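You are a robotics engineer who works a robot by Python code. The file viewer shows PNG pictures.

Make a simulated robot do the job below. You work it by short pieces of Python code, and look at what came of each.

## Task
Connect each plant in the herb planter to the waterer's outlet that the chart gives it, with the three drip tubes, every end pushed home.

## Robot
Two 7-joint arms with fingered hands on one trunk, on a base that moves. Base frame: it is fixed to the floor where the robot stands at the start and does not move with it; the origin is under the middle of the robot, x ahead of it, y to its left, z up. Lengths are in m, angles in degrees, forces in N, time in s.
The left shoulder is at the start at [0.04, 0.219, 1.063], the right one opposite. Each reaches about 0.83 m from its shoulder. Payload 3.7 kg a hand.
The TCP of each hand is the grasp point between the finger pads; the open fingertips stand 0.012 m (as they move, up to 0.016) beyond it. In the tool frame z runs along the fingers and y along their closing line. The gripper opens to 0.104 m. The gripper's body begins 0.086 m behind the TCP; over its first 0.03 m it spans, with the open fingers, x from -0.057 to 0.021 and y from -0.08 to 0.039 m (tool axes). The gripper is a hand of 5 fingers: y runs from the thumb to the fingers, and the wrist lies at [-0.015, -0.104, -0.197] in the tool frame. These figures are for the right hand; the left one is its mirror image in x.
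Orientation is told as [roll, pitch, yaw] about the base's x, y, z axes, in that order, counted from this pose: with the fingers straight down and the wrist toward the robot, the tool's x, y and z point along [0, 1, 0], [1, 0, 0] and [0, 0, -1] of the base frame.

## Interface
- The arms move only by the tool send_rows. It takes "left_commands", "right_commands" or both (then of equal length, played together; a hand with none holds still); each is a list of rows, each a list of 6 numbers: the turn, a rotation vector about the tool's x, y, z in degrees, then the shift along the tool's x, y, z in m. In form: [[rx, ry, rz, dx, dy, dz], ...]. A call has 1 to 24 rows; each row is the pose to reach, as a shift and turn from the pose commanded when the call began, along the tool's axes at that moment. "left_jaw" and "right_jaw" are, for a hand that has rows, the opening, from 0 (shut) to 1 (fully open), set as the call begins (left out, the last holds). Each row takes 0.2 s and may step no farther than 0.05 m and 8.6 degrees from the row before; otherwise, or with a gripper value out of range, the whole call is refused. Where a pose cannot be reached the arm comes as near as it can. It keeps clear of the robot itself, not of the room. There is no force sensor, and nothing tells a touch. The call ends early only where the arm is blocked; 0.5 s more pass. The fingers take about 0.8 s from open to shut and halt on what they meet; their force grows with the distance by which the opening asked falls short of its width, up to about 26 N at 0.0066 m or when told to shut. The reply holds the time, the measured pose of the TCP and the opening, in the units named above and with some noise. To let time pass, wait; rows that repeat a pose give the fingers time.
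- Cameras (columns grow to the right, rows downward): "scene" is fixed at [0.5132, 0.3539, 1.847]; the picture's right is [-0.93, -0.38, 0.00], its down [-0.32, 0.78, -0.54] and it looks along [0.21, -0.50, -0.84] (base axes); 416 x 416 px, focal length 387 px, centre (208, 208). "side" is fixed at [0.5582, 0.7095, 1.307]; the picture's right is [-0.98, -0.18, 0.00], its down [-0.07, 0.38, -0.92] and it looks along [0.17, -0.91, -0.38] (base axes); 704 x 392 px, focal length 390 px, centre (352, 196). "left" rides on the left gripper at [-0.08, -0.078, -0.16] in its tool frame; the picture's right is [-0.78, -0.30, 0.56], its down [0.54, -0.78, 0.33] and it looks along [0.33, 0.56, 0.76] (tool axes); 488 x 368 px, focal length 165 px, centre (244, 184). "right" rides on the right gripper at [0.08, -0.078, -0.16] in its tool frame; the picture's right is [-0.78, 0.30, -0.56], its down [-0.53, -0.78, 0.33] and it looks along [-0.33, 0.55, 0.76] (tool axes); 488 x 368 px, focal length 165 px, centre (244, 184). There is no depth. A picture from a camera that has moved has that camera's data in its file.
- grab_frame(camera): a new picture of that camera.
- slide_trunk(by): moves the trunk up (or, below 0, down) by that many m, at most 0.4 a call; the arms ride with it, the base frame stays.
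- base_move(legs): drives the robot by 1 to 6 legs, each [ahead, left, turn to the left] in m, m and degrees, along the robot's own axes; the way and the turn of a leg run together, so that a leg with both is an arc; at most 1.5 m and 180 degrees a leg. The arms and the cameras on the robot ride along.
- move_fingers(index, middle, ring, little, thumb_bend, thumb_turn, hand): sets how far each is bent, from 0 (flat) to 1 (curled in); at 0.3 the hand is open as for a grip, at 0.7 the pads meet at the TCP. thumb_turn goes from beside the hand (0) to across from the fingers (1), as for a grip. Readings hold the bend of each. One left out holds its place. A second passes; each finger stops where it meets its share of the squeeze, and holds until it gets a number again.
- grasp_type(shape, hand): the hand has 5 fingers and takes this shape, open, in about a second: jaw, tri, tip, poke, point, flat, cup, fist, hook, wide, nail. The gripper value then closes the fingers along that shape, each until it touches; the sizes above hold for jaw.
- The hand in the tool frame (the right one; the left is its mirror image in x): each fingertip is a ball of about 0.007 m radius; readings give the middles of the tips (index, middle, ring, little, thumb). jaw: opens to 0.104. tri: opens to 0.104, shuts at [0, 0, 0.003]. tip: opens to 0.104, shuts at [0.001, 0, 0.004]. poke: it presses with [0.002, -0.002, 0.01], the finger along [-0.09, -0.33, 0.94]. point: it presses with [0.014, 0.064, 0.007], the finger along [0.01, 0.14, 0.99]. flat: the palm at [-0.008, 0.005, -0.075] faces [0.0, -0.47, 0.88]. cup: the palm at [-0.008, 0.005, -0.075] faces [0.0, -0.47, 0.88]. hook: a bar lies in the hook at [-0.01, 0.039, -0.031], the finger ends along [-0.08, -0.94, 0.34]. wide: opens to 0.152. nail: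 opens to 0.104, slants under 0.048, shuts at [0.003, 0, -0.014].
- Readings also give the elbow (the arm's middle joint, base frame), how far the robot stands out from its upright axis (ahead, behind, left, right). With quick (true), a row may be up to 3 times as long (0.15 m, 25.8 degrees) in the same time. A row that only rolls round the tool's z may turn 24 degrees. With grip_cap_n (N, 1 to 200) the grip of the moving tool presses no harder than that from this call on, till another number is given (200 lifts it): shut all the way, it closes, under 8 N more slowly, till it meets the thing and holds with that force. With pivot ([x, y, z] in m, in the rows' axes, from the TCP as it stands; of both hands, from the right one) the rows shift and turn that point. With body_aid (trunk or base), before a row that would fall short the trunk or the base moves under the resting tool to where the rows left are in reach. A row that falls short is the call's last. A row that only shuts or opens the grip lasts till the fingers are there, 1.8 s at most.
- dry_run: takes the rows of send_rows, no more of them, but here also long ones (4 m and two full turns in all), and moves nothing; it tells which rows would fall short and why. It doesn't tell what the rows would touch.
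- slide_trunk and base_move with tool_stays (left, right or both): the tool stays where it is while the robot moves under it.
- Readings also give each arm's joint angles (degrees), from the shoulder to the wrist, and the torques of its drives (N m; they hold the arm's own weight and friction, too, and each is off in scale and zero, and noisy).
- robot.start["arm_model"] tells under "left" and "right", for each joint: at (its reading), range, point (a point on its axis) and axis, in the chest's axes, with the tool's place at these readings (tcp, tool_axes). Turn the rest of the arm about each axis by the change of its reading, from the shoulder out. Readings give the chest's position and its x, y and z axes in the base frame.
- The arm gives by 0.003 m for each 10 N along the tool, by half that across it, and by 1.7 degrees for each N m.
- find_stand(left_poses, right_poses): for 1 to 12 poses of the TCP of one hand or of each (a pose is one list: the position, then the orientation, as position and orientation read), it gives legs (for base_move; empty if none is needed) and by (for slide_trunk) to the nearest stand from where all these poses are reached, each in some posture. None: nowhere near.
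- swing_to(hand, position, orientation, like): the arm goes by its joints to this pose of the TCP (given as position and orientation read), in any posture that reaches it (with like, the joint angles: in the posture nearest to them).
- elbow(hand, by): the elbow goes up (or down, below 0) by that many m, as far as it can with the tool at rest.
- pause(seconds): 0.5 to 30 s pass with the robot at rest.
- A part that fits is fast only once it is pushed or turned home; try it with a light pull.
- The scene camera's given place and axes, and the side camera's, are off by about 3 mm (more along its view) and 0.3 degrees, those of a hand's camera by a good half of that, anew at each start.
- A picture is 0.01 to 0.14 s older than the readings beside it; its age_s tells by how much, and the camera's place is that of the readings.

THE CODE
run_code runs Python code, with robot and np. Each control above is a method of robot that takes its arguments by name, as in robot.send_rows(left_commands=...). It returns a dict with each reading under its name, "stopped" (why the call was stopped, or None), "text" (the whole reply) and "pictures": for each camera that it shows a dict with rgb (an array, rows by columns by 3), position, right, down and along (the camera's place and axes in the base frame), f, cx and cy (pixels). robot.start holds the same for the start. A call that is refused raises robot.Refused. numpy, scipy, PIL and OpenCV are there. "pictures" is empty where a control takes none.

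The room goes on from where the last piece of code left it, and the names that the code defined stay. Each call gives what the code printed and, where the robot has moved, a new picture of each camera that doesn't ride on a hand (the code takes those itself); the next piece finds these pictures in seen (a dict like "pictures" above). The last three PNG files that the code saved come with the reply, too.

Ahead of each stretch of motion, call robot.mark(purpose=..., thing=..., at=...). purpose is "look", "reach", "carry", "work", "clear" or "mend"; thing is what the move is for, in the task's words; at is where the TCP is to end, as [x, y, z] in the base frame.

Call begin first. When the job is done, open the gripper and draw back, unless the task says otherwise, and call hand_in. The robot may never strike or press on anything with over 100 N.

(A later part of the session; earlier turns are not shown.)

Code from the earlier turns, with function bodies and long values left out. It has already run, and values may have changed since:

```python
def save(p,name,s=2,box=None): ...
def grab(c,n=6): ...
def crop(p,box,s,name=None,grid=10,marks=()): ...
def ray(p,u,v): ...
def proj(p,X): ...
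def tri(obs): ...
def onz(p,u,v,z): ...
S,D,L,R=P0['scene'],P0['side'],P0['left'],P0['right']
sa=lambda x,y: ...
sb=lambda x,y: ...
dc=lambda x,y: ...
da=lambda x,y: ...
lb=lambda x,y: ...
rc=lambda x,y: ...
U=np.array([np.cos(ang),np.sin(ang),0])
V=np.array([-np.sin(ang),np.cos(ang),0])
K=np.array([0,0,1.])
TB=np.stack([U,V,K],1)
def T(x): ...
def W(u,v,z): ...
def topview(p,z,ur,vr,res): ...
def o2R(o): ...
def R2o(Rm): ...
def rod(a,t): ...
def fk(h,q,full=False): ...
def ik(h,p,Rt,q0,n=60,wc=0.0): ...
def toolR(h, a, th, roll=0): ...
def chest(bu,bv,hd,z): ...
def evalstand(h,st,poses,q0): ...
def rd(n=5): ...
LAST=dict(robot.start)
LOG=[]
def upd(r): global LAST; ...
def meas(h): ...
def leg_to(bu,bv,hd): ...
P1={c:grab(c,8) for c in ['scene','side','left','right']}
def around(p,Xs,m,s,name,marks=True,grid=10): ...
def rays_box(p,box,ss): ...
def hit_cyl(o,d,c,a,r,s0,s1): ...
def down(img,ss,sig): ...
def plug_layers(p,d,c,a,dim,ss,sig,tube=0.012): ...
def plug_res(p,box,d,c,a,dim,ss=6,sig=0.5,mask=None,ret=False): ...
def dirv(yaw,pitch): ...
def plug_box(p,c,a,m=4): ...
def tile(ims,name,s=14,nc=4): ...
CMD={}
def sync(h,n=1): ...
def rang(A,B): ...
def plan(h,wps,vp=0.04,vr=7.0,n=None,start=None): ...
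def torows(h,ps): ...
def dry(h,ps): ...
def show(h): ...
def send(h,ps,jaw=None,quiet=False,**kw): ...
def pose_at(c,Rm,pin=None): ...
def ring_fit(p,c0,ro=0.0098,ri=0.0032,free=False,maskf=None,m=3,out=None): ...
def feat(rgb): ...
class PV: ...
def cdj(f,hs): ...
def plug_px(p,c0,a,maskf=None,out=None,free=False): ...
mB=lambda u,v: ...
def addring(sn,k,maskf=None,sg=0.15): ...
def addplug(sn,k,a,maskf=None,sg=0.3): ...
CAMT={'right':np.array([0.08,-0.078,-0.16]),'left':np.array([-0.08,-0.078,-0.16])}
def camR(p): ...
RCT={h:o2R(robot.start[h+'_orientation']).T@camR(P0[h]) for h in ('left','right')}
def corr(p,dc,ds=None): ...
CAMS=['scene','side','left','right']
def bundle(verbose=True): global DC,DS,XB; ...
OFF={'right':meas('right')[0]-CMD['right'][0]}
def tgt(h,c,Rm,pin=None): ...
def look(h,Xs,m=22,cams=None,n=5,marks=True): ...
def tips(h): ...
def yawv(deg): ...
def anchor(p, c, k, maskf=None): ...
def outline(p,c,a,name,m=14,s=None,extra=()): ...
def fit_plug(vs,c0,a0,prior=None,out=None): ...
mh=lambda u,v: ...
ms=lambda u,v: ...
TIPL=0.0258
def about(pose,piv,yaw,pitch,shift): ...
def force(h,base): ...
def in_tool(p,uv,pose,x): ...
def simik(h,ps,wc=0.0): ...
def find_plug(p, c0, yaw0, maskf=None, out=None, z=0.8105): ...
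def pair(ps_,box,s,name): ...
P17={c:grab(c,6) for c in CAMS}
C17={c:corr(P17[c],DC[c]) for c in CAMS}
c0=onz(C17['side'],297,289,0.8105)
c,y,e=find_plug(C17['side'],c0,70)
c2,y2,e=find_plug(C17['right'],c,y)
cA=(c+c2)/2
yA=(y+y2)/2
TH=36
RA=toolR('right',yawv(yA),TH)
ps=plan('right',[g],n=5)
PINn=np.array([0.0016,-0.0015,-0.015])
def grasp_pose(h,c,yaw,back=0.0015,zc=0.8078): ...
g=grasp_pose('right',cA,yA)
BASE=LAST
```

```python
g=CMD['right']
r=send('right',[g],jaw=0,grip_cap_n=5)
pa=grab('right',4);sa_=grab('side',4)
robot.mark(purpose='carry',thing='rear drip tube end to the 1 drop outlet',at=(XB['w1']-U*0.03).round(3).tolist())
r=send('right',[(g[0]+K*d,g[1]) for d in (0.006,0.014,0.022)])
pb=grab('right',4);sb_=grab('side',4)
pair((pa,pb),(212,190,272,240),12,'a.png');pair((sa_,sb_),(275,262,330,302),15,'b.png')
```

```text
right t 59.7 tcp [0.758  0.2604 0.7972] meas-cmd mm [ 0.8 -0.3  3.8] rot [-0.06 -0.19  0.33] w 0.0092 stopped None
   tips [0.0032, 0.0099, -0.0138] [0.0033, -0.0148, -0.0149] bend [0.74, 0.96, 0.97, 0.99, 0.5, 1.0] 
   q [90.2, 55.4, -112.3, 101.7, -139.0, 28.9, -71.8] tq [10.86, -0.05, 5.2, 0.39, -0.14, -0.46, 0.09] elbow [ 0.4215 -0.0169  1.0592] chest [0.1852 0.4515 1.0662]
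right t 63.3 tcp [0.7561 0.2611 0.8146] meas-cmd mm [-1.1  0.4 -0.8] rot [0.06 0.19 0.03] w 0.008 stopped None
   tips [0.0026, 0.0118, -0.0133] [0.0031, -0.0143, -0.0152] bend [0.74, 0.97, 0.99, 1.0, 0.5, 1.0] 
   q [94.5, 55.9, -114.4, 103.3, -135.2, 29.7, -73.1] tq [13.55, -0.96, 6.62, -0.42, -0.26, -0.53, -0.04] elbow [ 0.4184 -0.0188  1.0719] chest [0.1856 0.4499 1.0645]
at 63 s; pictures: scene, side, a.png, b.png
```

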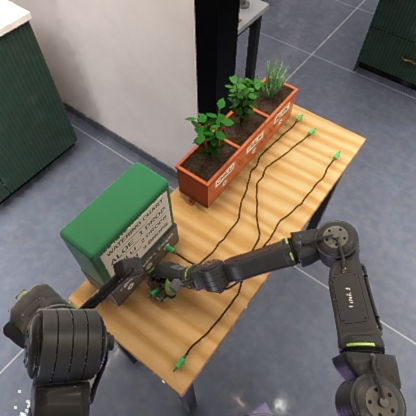

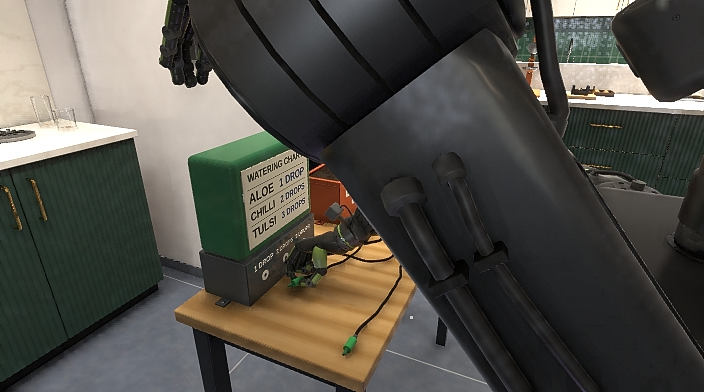

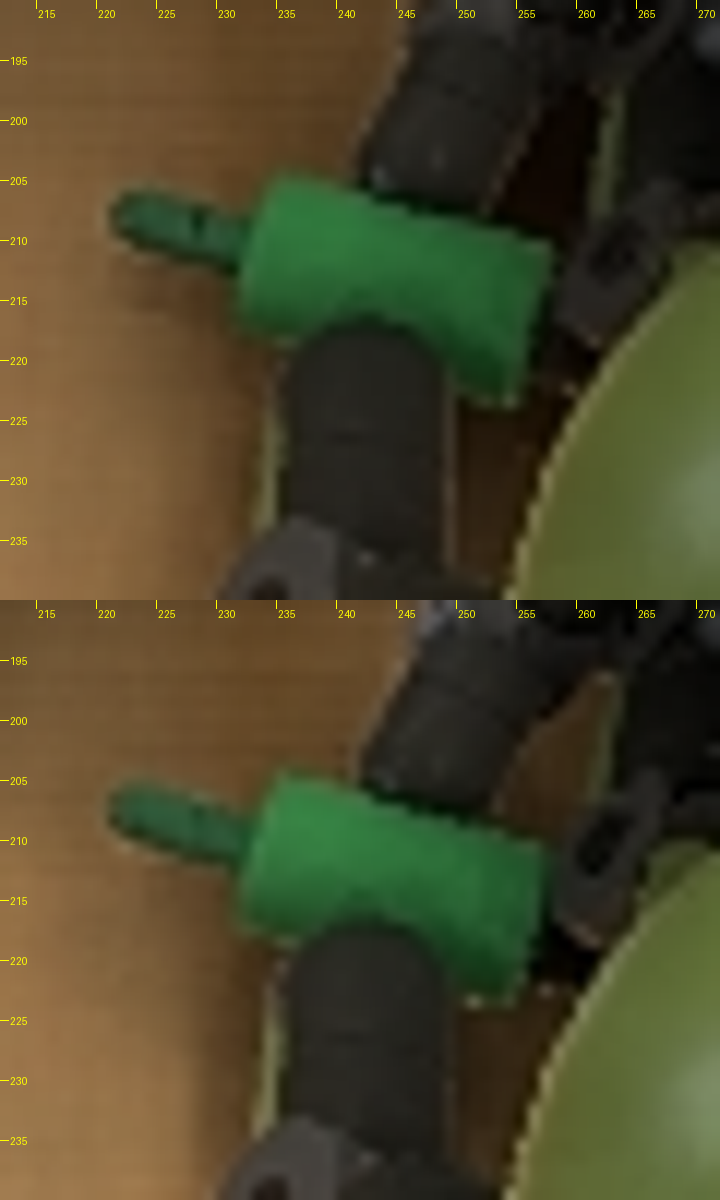

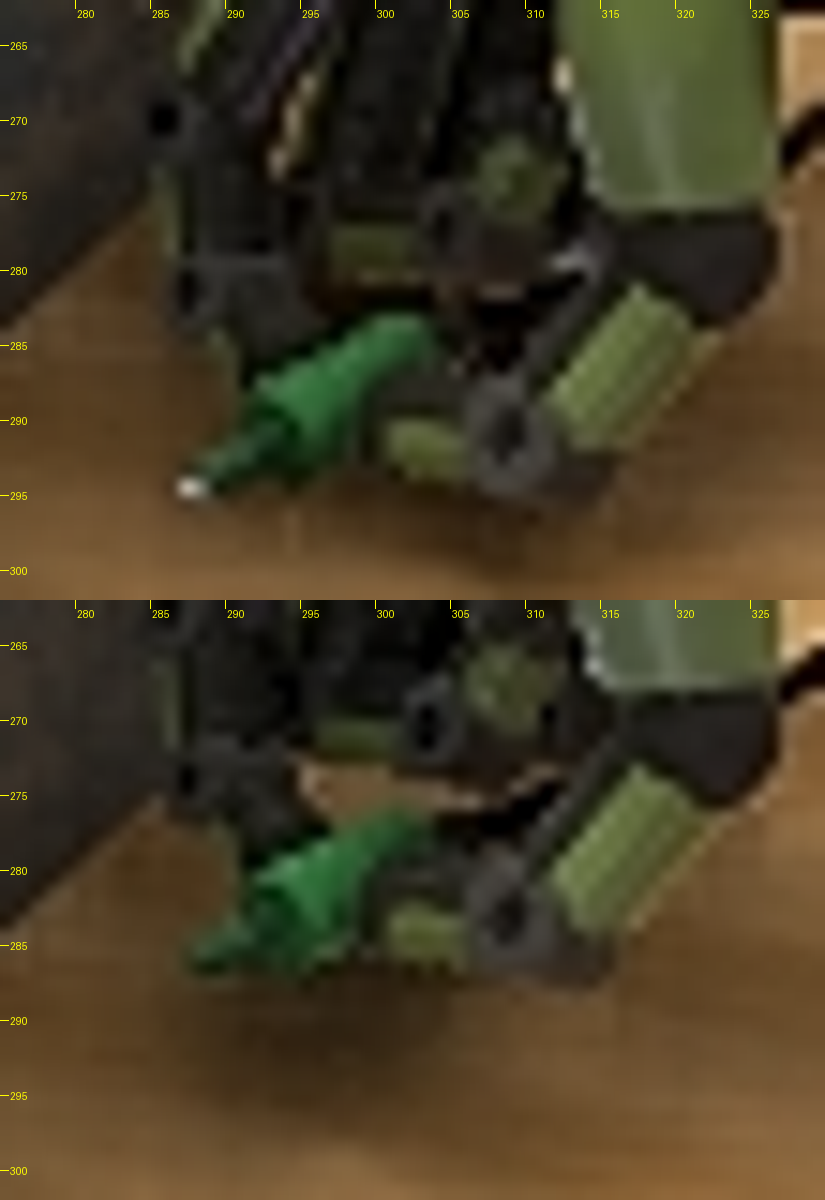

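```python
PINg=np.array([0.003,-0.001,-0.0145])
wps=[tgt('right',W(0.742,0.295,0.832),toolR('right',yawv(70),TH),PINg),tgt('right',W(0.738,0.328,0.834),toolR('right',yawv(48),TH),PINg)]
ps=plan('right',wps,vp=0.018,vr=5.5)
r=dry('right',ps)
if 'every row is in reach' in r['text']:
    r=send('right',ps,grip_cap_n=14)
    pc=grab('right',4);sc_=grab('side',4)
    pair((pb,pc),(212,190,272,240),12,'a.png');around(corr(sc_,DC['side']),tips('right'),25,None,'b.png')
```

```text
8 rows; every row is in reach
right fingertips at the last pose, as now bent (base frame): [[0.804, 0.119, 0.832], [0.769, 0.113, 0.859], [0.752, 0.106, 0.854], [0.741, 0.1, 0.853], [0.79, 0.14, 0.833]]
right t 65.3 tcp [0.7411 0.3316 0.8208] meas-cmd mm [-2.2  0.3  1.6] rot [ 0.15 -0.13 -0.  ] w 0.0074 stopped None
   tips [0.0034, 0.0099, -0.0133] [0.0031, -0.0143, -0.0152] bend [0.74, 1.0, 1.0, 1.0, 0.5, 1.0] 
   q [86.9, 40.9, -104.4, 112.8, -150.8, 71.4, -36.3] tq [13.81, -0.19, 6.59, 0.3, -0.82, 0.02, 0.06] elbow [0.4739 0.0419 1.0457] chest [0.1858 0.451  1.0641]
b.png (257, 273, 311, 329) 19.642857142857142
at 70 s; pictures: scene, side, a.png, b.png
```

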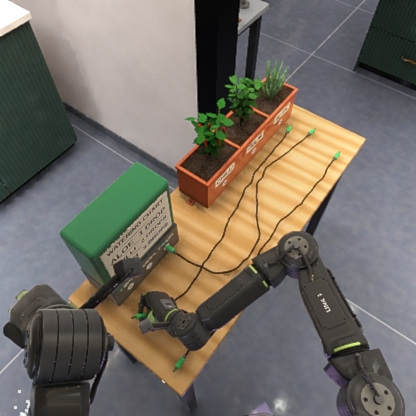

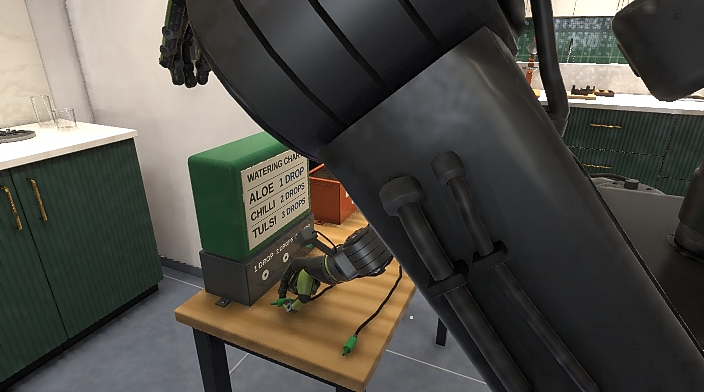

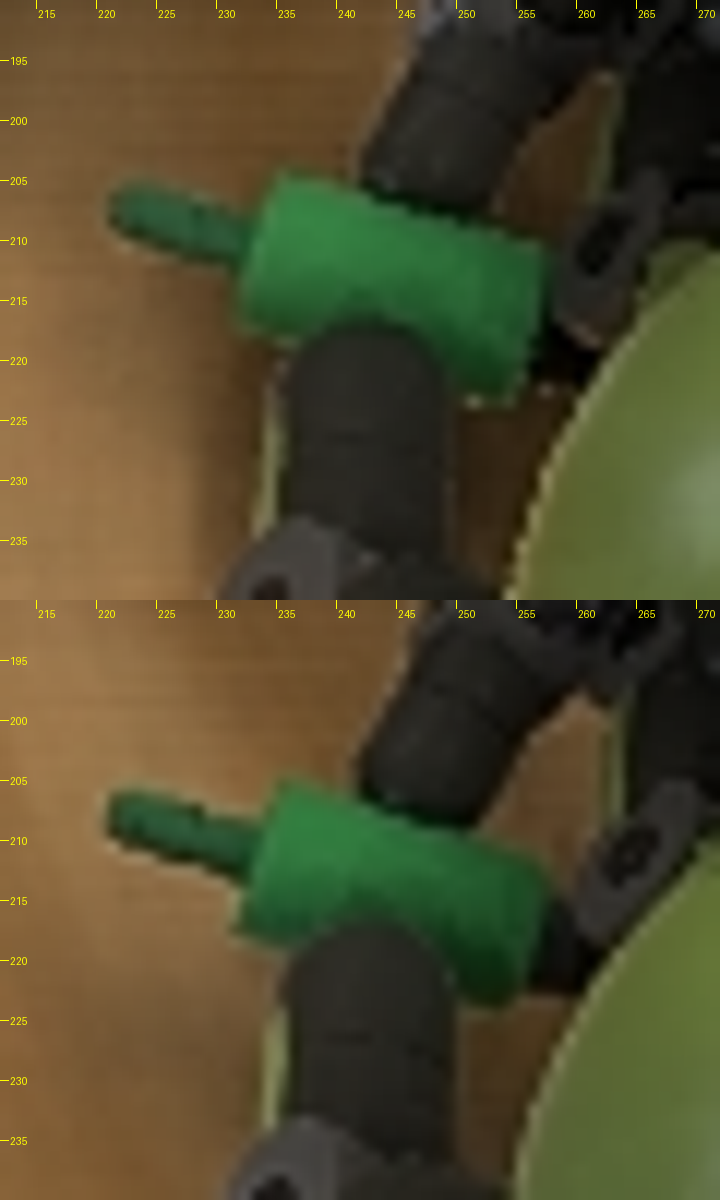

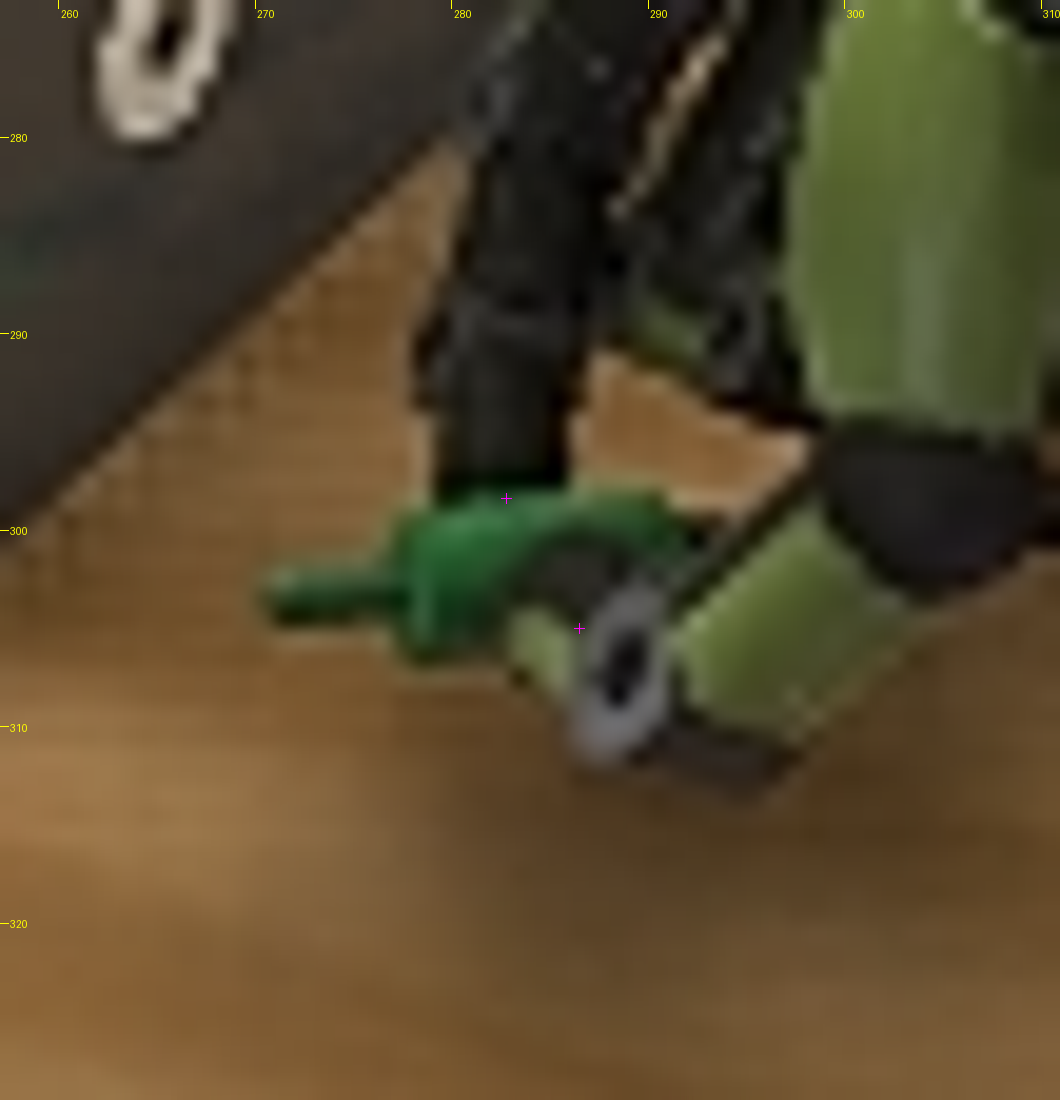

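```python
pd=grab('right',3);sd_=grab('side',3)
pair((pc,pd),(212,190,272,240),12,'c.png')
hp=(CMD['right'][0]+OFF['right'],CMD['right'][1])
def cam_at(p,h,pose):
    q=dict(p,position=pose[0]+pose[1]@CAMT[h]);Rm=pose[1]@RCT[h];q.update(right=Rm[:,0],down=Rm[:,1],along=Rm[:,2]);return corr(q,DC[h])
ch=cam_at(pd,'right',hp);cs=corr(sd_,DC['side'])
mhn=lambda u,v:(u<257.5)&~((u>234)&(u<250.5)&(v>215.3))
ms=lambda u,v:(u<292)&(v>296)&~((u>281)&(v>300.5-np.clip(u-281,0,4)*0.3))
out=[]
c,a=fit_plug([(ch,mhn,0.8,1),(cs,ms,0.8,1.5)],hp[0]+hp[1]@PINg+yawv(48)*0.002,yawv(48),out=out)
print('in tool',np.round(hp[1].T@(c-hp[0]),4),'yaw',np.degrees(np.arctan2(a@V,a@U)),'pitch',np.degrees(np.arcsin(a[2])))
outline(ch,c,a,'a.png');outline(cs,c,a,'b.png',m=8)
print(np.round(hp[1].T@a,3))
```

```text
fit [-2.31  2.64 -0.79  4.29 12.04] sd [0.11 0.09 0.17 0.27 0.25]
in tool [ 0.0045 -0.0045 -0.0124] yaw 52.28540217653726 pitch 12.04391265416119
[ 0.912 -0.073  0.404]
at 76 s; pictures: c.png, a.png, b.png
```

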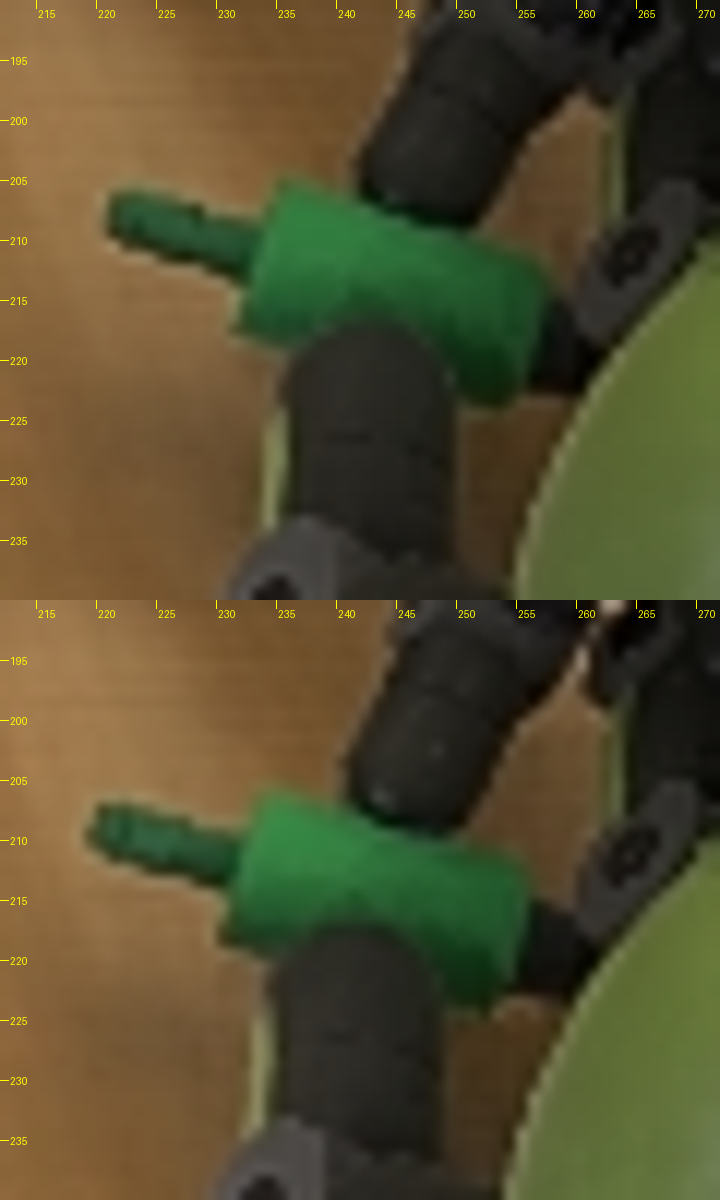

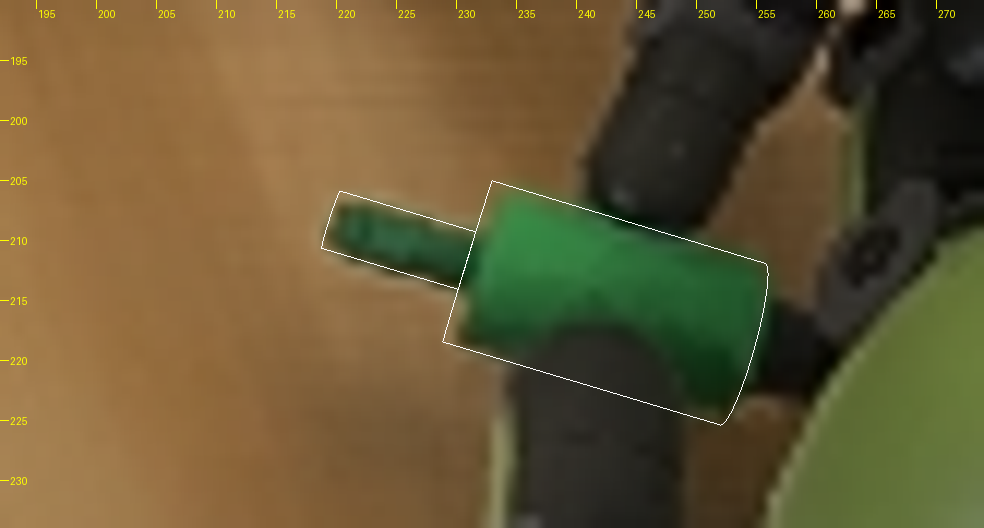

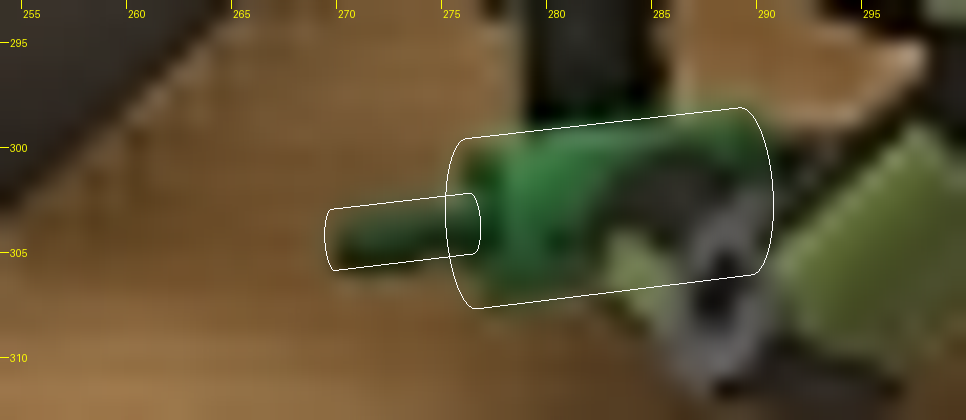

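```python
print('tank left end',T(tri([sa(305,842),dc(62,425),(P1['left'],320+70/6,115+350/6)])[0]),T(tri([sa(190,645),(D,160+290/4,80+335/4),(P1['left'],797/2.5,350/2.5)])[0]))
cT=np.array([0.0045,-0.002,-0.0124]);aT=np.array([0.912,-0.073,0.404]);aT/=np.linalg.norm(aT)
def align(Rm,aT,aw):
    a=Rm@aT;ax=np.cross(a,aw);s=np.linalg.norm(ax);return rod(ax/s,np.arctan2(s,a@aw))@Rm
port=XB['w1']
Rins=align(toolR('right',yawv(-4),25),aT,dirv(0,np.radians(2)))
gi=tgt('right',port-U*(TIPL+0.013),Rins,cT)
print('camera at pre',T(gi[0]+Rins@CAMT['right']),'wrist',T(gi[0]+Rins@np.array([-0.015,-0.104,-0.197])))
wps=[tgt('right',W(0.748,0.305,0.845),toolR('right',yawv(16),30),cT),gi]
ps=plan('right',wps,vp=0.018,vr=5.5)
r=dry('right',ps)
if 'every row is in reach' in r['text']:
    r=send('right',ps,grip_cap_n=18)
    P20=look('right',[port,port-U*0.05],m=14,n=3,marks=False)
```

```text
tank left end [0.8177 0.3362 0.9137] [0.8162 0.3361 1.102 ]
camera at pre [0.7807 0.362  1.0131] wrist [0.6813 0.3953 1.0049]
12 rows; every row is in reach
right fingertips at the last pose, as now bent (base frame): [[0.814, 0.07, 0.847], [0.789, 0.091, 0.884], [0.773, 0.1, 0.882], [0.761, 0.105, 0.881], [0.821, 0.093, 0.85]]
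right t 82.5 tcp [0.7728 0.2871 0.835 ] meas-cmd mm [-0.2  2.6  0.9] rot [-0.19 -0.29 -0.01] w 0.007 stopped None
   tips [0.004, 0.0101, -0.0121] [0.0031, -0.0143, -0.0152] bend [0.74, 1.0, 1.0, 1.0, 0.5, 1.0] 
   q [92.4, 18.5, -104.6, 82.1, -120.9, 104.1, -14.1] tq [16.71, -0.43, 5.33, -1.04, -0.6, 0.4, 0.0] elbow [0.5356 0.1545 1.07  ] chest [0.1861 0.4516 1.0638]
a.png (190, 186, 270, 235) 13.75
b.png (251, 260, 299, 294) 22.916666666666668
c.png (335, 160, 374, 201) 26.829268292682926
at 88 s; pictures: scene, side, a.png, b.png, c.png
```

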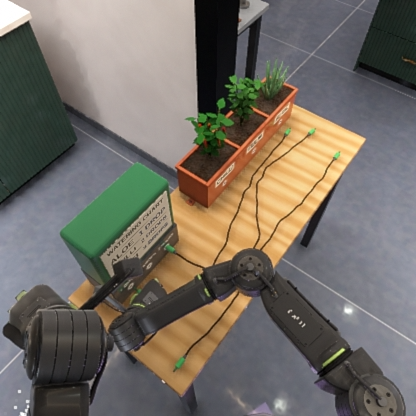

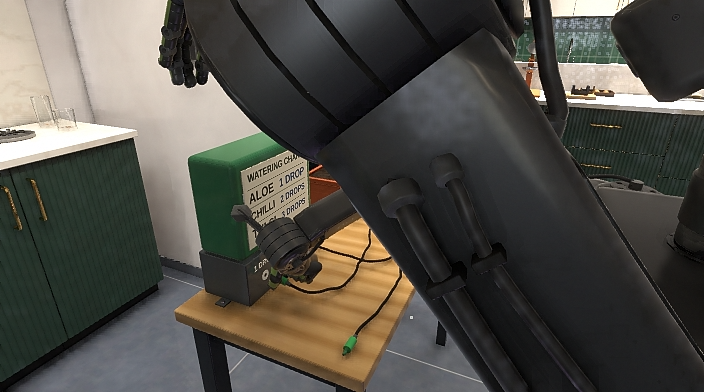

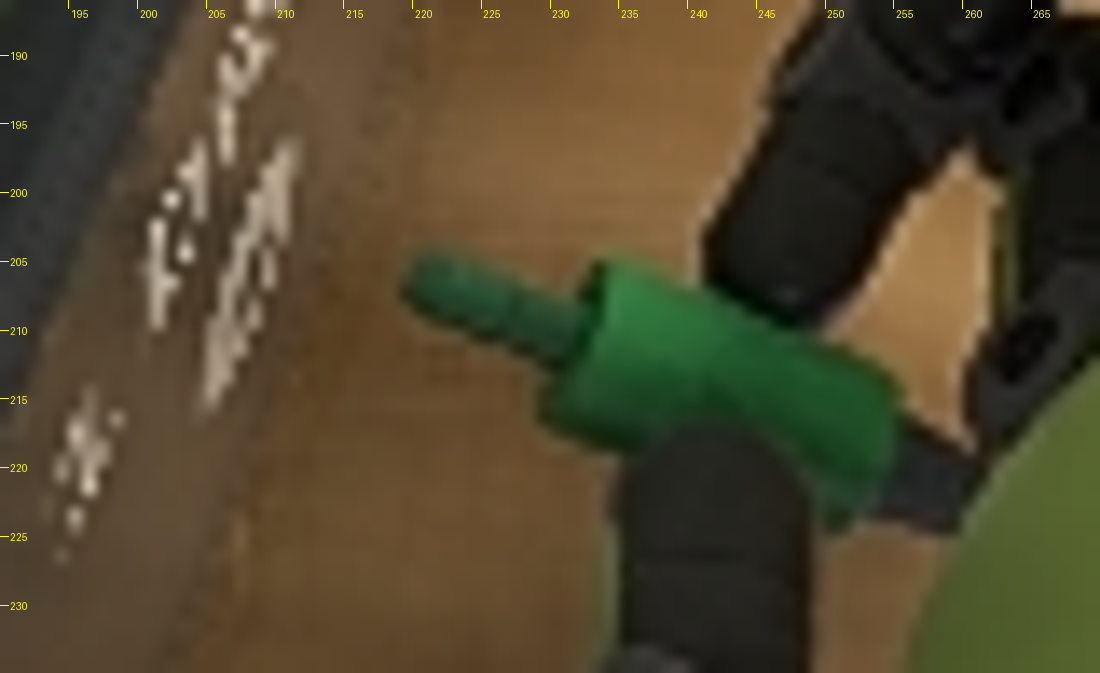

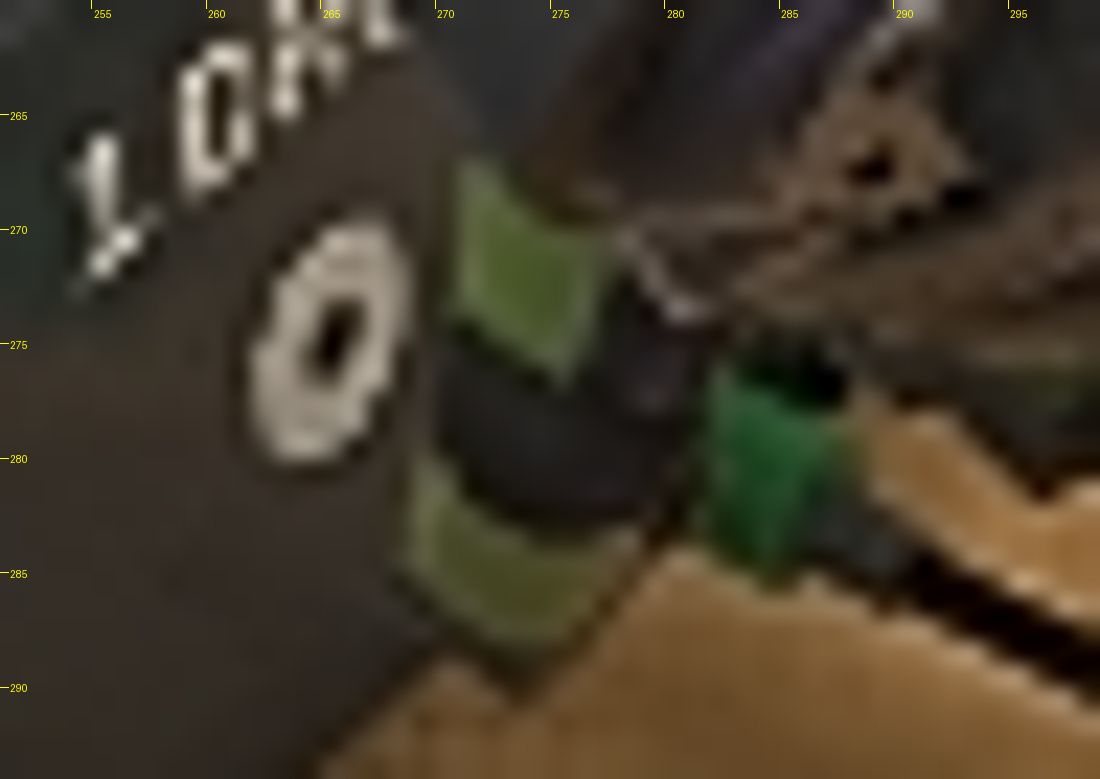

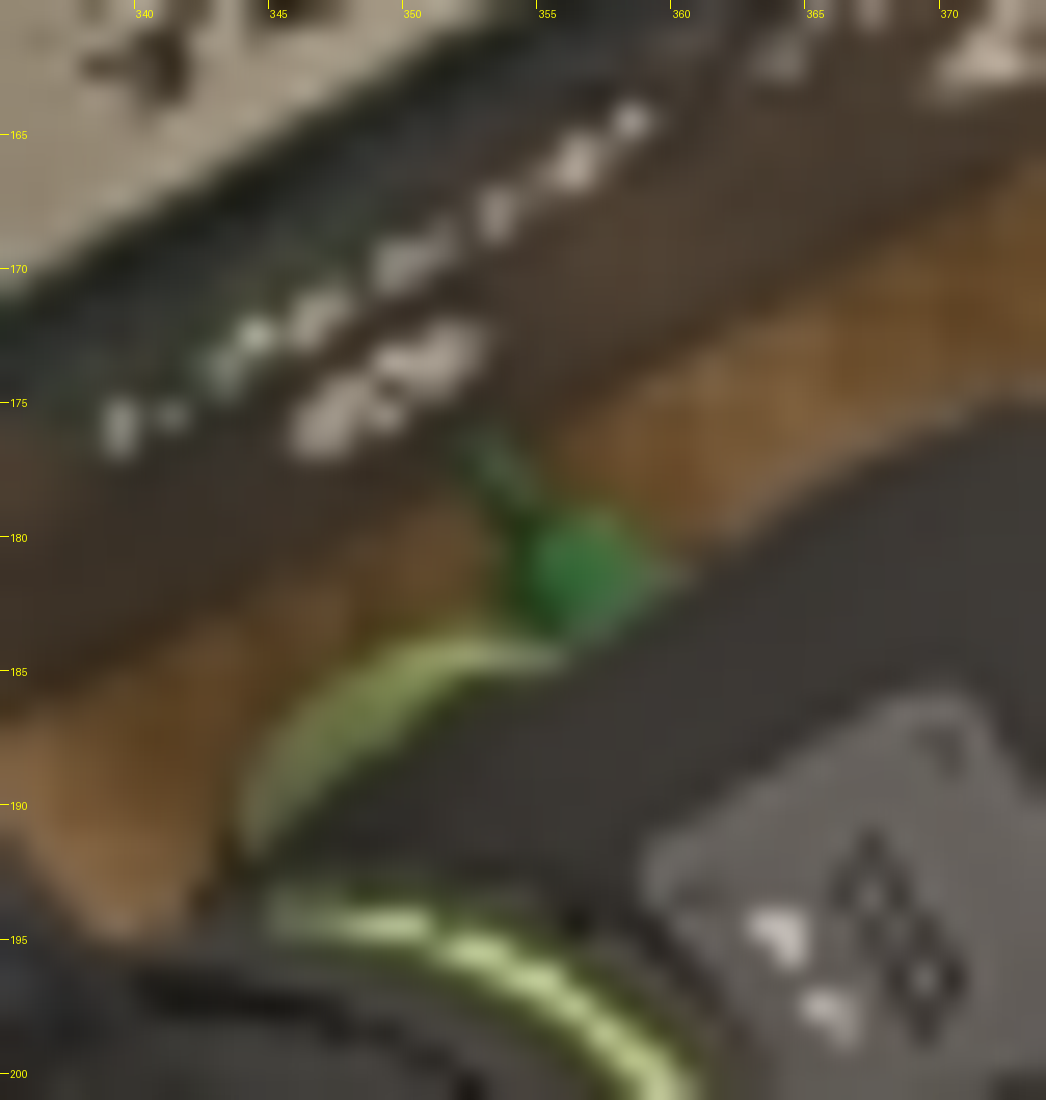

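```python
P21={c:grab(c,3) for c in ('right','side','left')}
hp=(CMD['right'][0]+OFF['right'],CMD['right'][1])
ch=anchor(P21['right'],'right','w1',lambda u,v:u>204.5-(v-212)*0.2);cs=anchor(P21['side'],'side','w1',lambda u,v:u<269.5);cl=anchor(P21['left'],'left','w1',lambda u,v:(v<177.5)&(v>172.8-(u-347)*0.4))
print('cam shift vs cmd',np.round((ch['position']-cam_at(P21['right'],'right',hp)['position'])@TB*1e3,1))
ms=lambda u,v:(u>281.8)&(v>277)&(u<292)
ml=lambda u,v:(v<183.5-np.clip(u-356,0,9)*0.6)&(u>351)
out=[]
c,a=fit_plug([(ch,mhn,0.8,1),(cs,ms,0.8,1.5),(cl,ml,0.8,1)],hp[0]+hp[1]@cT,dirv(0,np.radians(15)),out=out)
def report(c,a,port): print('centre rel',np.round((c-port)@TB*1e3,1),'tip rel',np.round((c+a*TIPL-port)@TB*1e3,1),'yaw %.1f pitch %.1f'%(np.degrees(np.arctan2(a@V,a@U)),np.degrees(np.arcsin(a[2]))))
report(c,a,port)
ex=[port]+[c-a*d for d in (0.021,0.03,0.04)]
outline(ch,c,a,'a.png',extra=ex);outline(cs,c,a,'b.png',m=10,extra=ex);outline(cl,c,a,'c.png',m=8,extra=ex)
```

```text
right ring px [208.3  205.92] shift mm [ 0.1 -1.   0.7] rms 15.2
side ring px [265.5  274.87] shift mm [0.1 0.  0.1] rms 9.4
left ring px [349.32 174.63] shift mm [-0.3 -0.1 -0.3] rms 9.6
cam shift vs cmd [-0.4 -1.6  1.3]
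fit [ 0.39 -1.99 -2.49 -1.35 -2.59] sd [0.11 0.21 0.41 0.56 1.03]
centre rel [-38.4  -2.   -2.5] tip rel [-13.2  -2.6   3.1] yaw -1.3 pitch 12.4
at 96 s; pictures: a.png, b.png, c.png
```

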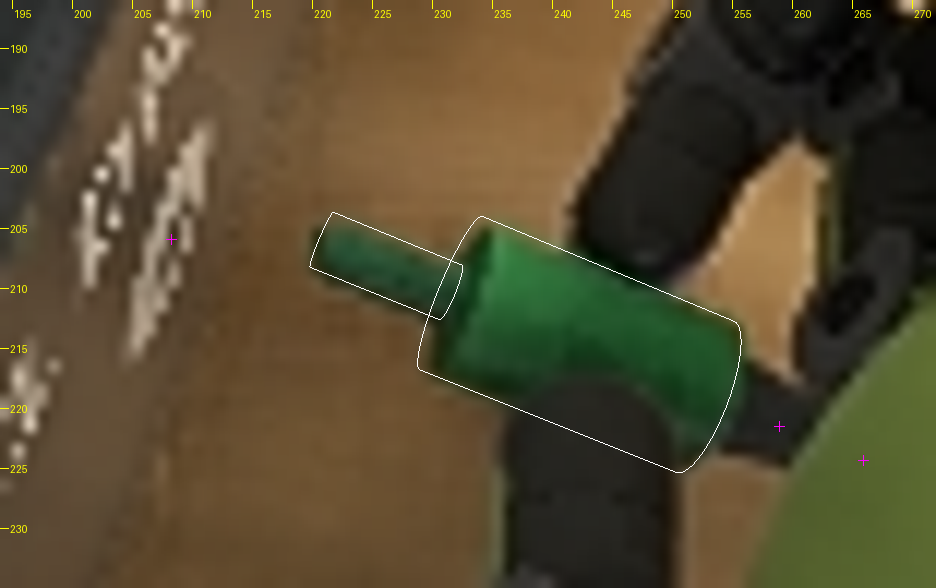

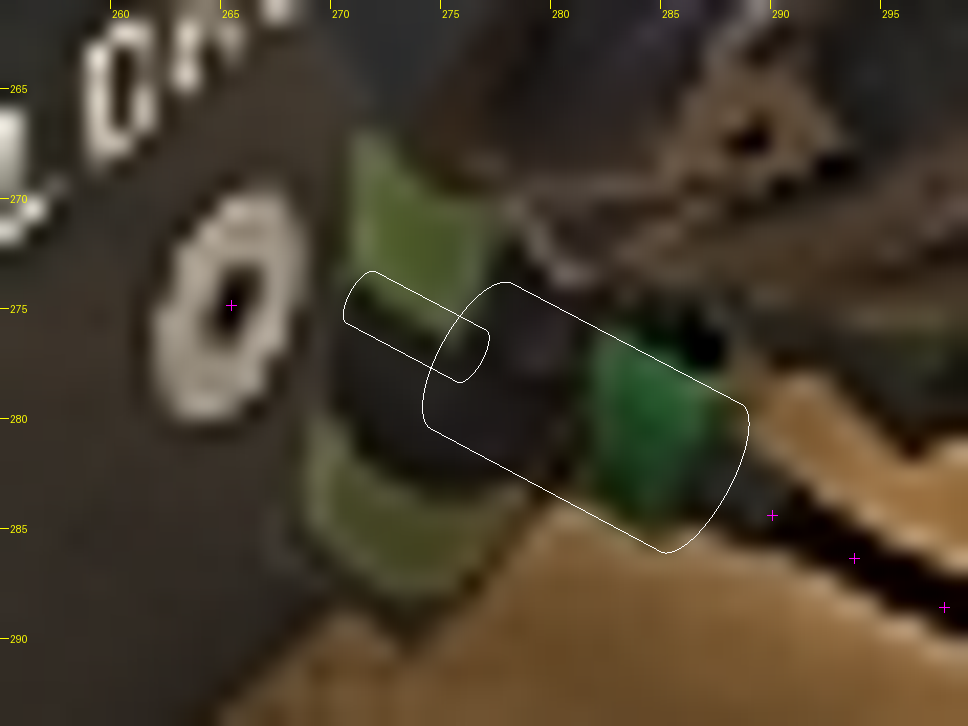

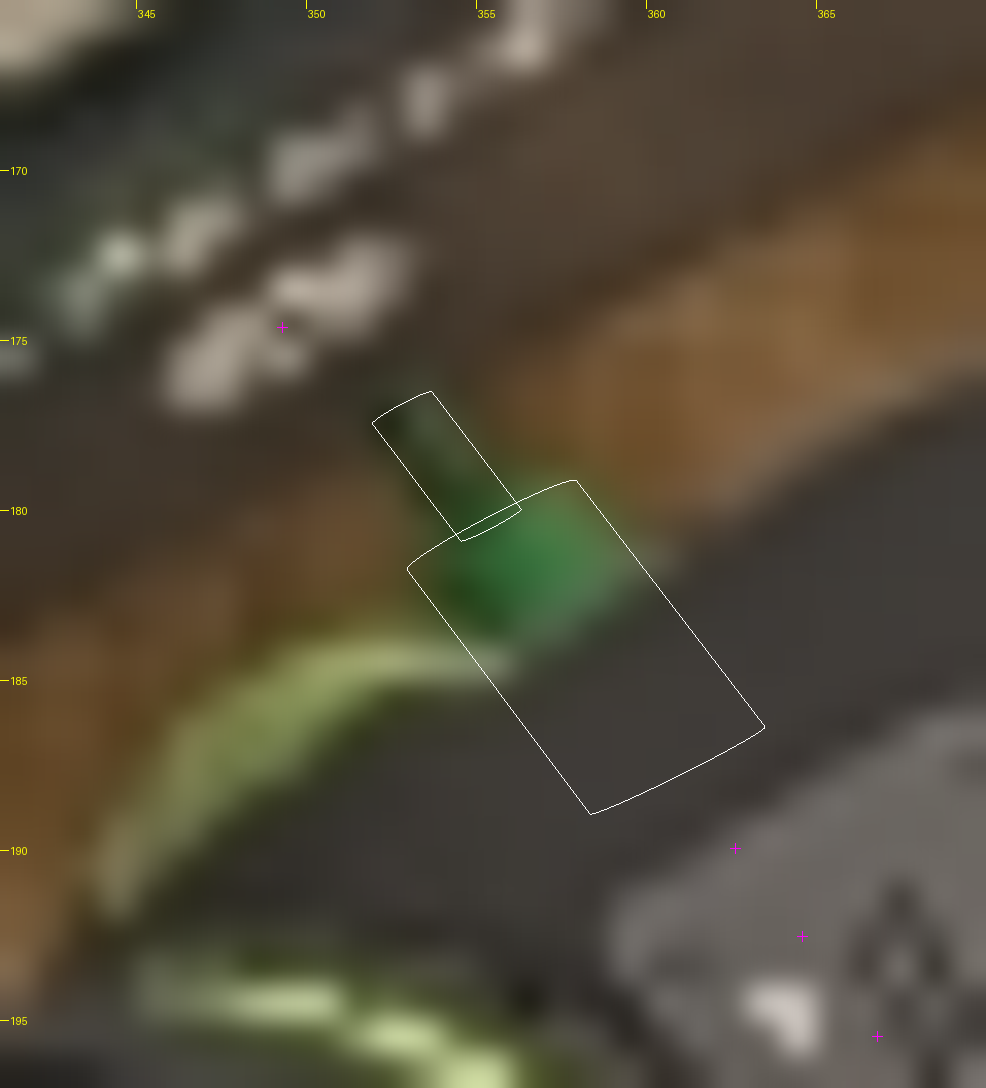

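```python
p,Rm=CMD['right']
g=(p+W(0.0108,0.0026,-0.003),Rm)
r=send('right',plan('right',[g],n=3))
P22={c:grab(c,3) for c in ('right','side','left')}
ch=anchor(P22['right'],'right','w1',lambda u,v:(u>215.5-(v-210)*0.3)&(u<221-(v-207)*0.3));cs=corr(P22['side'],DC['side']);cl=anchor(P22['left'],'left','w1',lambda u,v:(v<177.5)&(v>172.8-(u-347)*0.4)&(v<175.5-(u-350)*0.5))
c1=c+W(0.0108,0.0026,-0.003)
ex=[port]+[c1-a*d for d in (0.021,0.03,0.04)]
outline(ch,c1,a,'a.png',extra=ex);outline(cs,c1,a,'b.png',m=10,extra=ex);outline(cl,c1,a,'c.png',m=8,extra=ex)
```

```text
right t 100.3 tcp [0.7838 0.2882 0.8327] meas-cmd mm [0.  1.  1.6] rot [-0.19 -0.29 -0.01] w 0.0071 stopped None
   tips [0.0043, 0.0111, -0.0114] [0.0031, -0.0143, -0.0152] bend [0.74, 1.0, 1.0, 1.0, 0.5, 1.0] 
   q [92.0, 17.0, -104.7, 78.7, -121.3, 102.9, -15.7] tq [16.56, -0.39, 5.25, -1.1, -0.6, 0.36, -0.01] elbow [0.5328 0.1623 1.072 ] chest [0.1861 0.4515 1.0638]
right ring px [219.17 205.34] shift mm [-0.1 -2.3  1.5] rms 13.9
left ring px [349.41 174.7 ] shift mm [-0.1 -0.  -0.1] rms 12.0
at 105 s; pictures: scene, side, a.png, b.png, c.png
```

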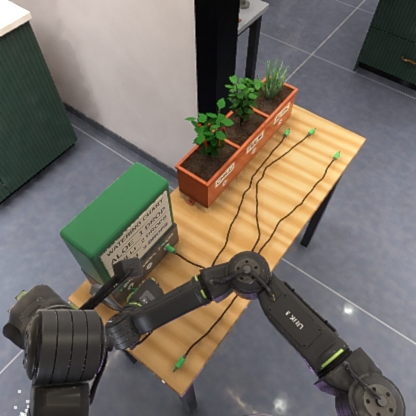

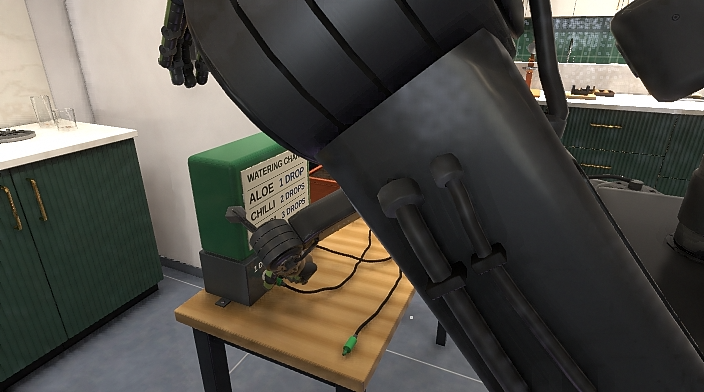

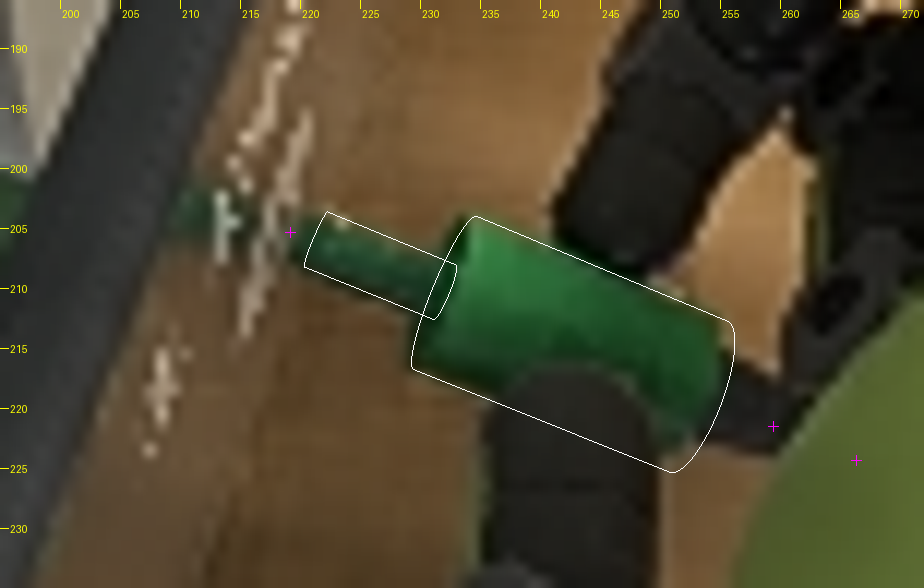

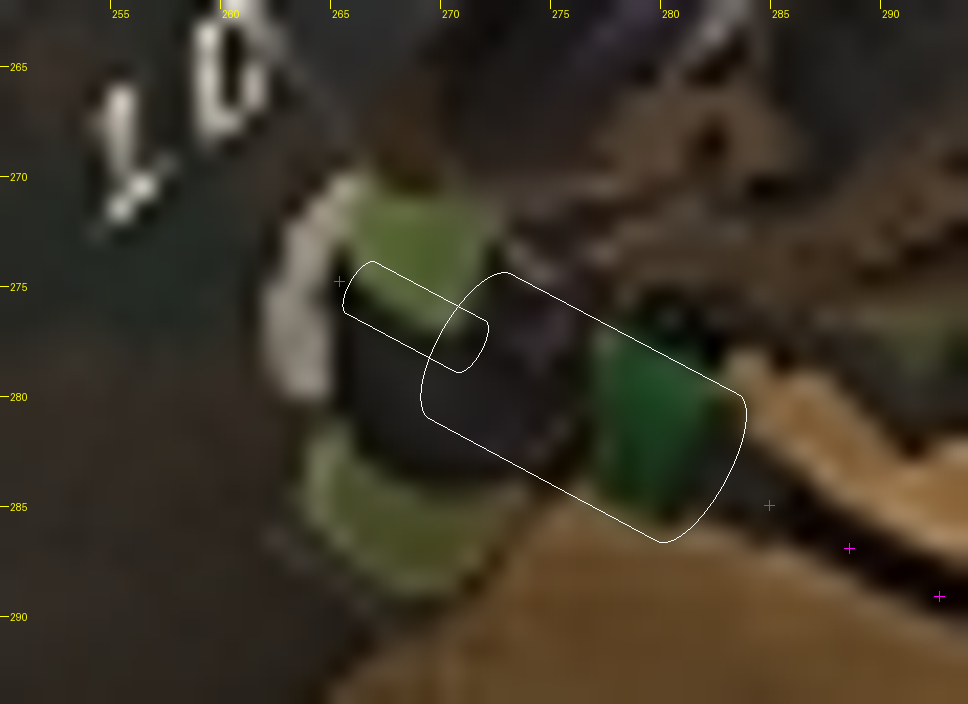

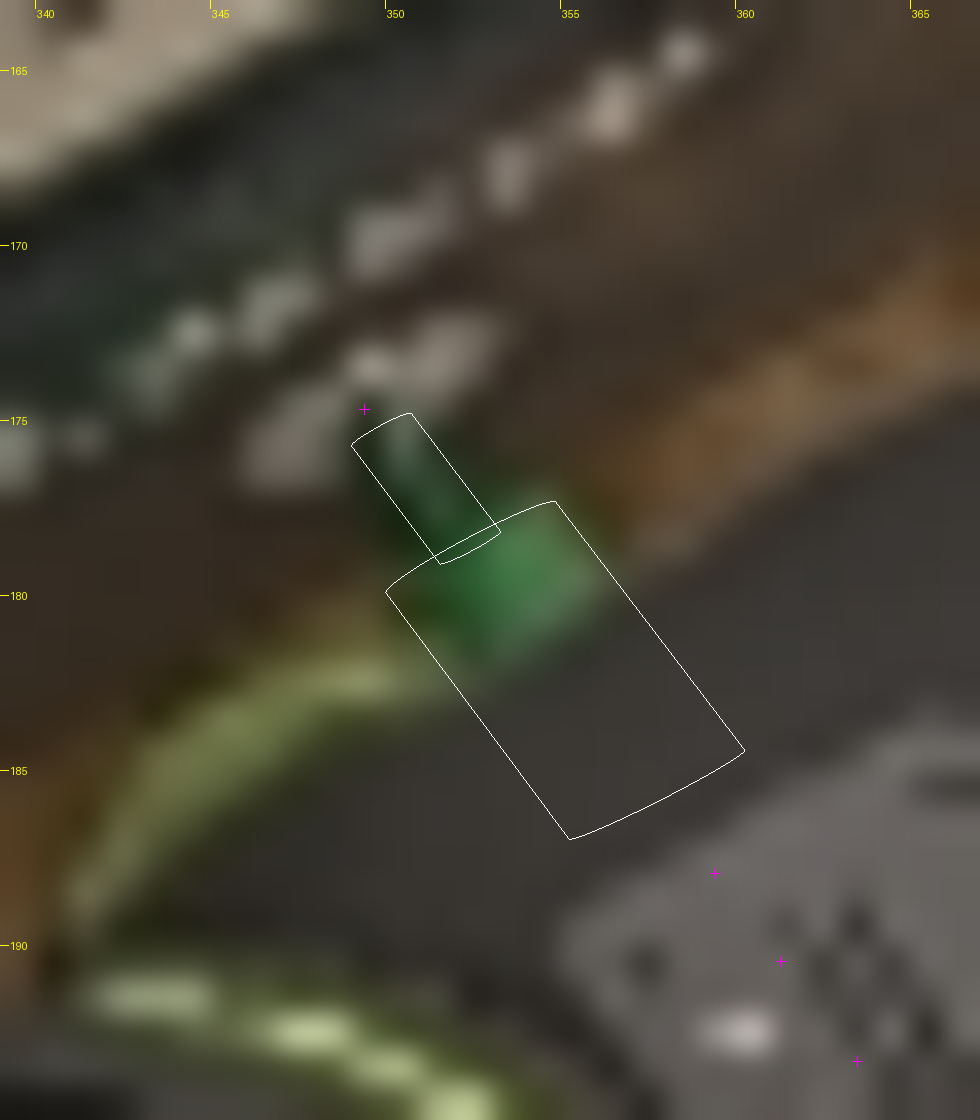

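```python
BASE=LAST
p,Rm=CMD['right'];pv_=p+Rm@cT
robot.mark(purpose='work',thing='push the tube end into the 1 drop outlet',at=(p+U*0.018).round(3).tolist())
ps=[about((p,Rm),pv_,0,pt,W(du,0,dz)) for du,dz,pt in ((0.0025,0,0),(0.0045,0.0003,0),(0.006,0.002,2),(0.007,0.004,4),(0.008,0.0056,6))]
r=send('right',ps);print('force',force('right',BASE))
P23={c:grab(c,3) for c in ('right','side','left')}
crop(P23['right'],(200,186,270,232),14,'a.png',5);crop(P23['side'],(251,260,299,294),20,'b.png',5);crop(P23['left'],(338,164,368,194),24,'c.png',5)
```

```text
right t 107.2 tcp [0.7915 0.288  0.8378] meas-cmd mm [-1.6  0.9  0.9] rot [-0.19  0.29 -0.04] w 0.0065 stopped None
   tips [0.0035, 0.0102, -0.0128] [0.0031, -0.0143, -0.0152] bend [0.74, 1.0, 1.0, 1.0, 0.5, 1.0] 
   q [92.1, 17.6, -105.6, 81.0, -124.9, 101.7, -11.3] tq [18.21, -0.26, 5.88, -2.02, -1.44, -0.03, 0.16] elbow [0.535  0.1565 1.0705] chest [0.1855 0.4515 1.0637]
force [4.2 0.1 1.2]
at 107 s; pictures: scene, side, a.png, b.png, c.png
```

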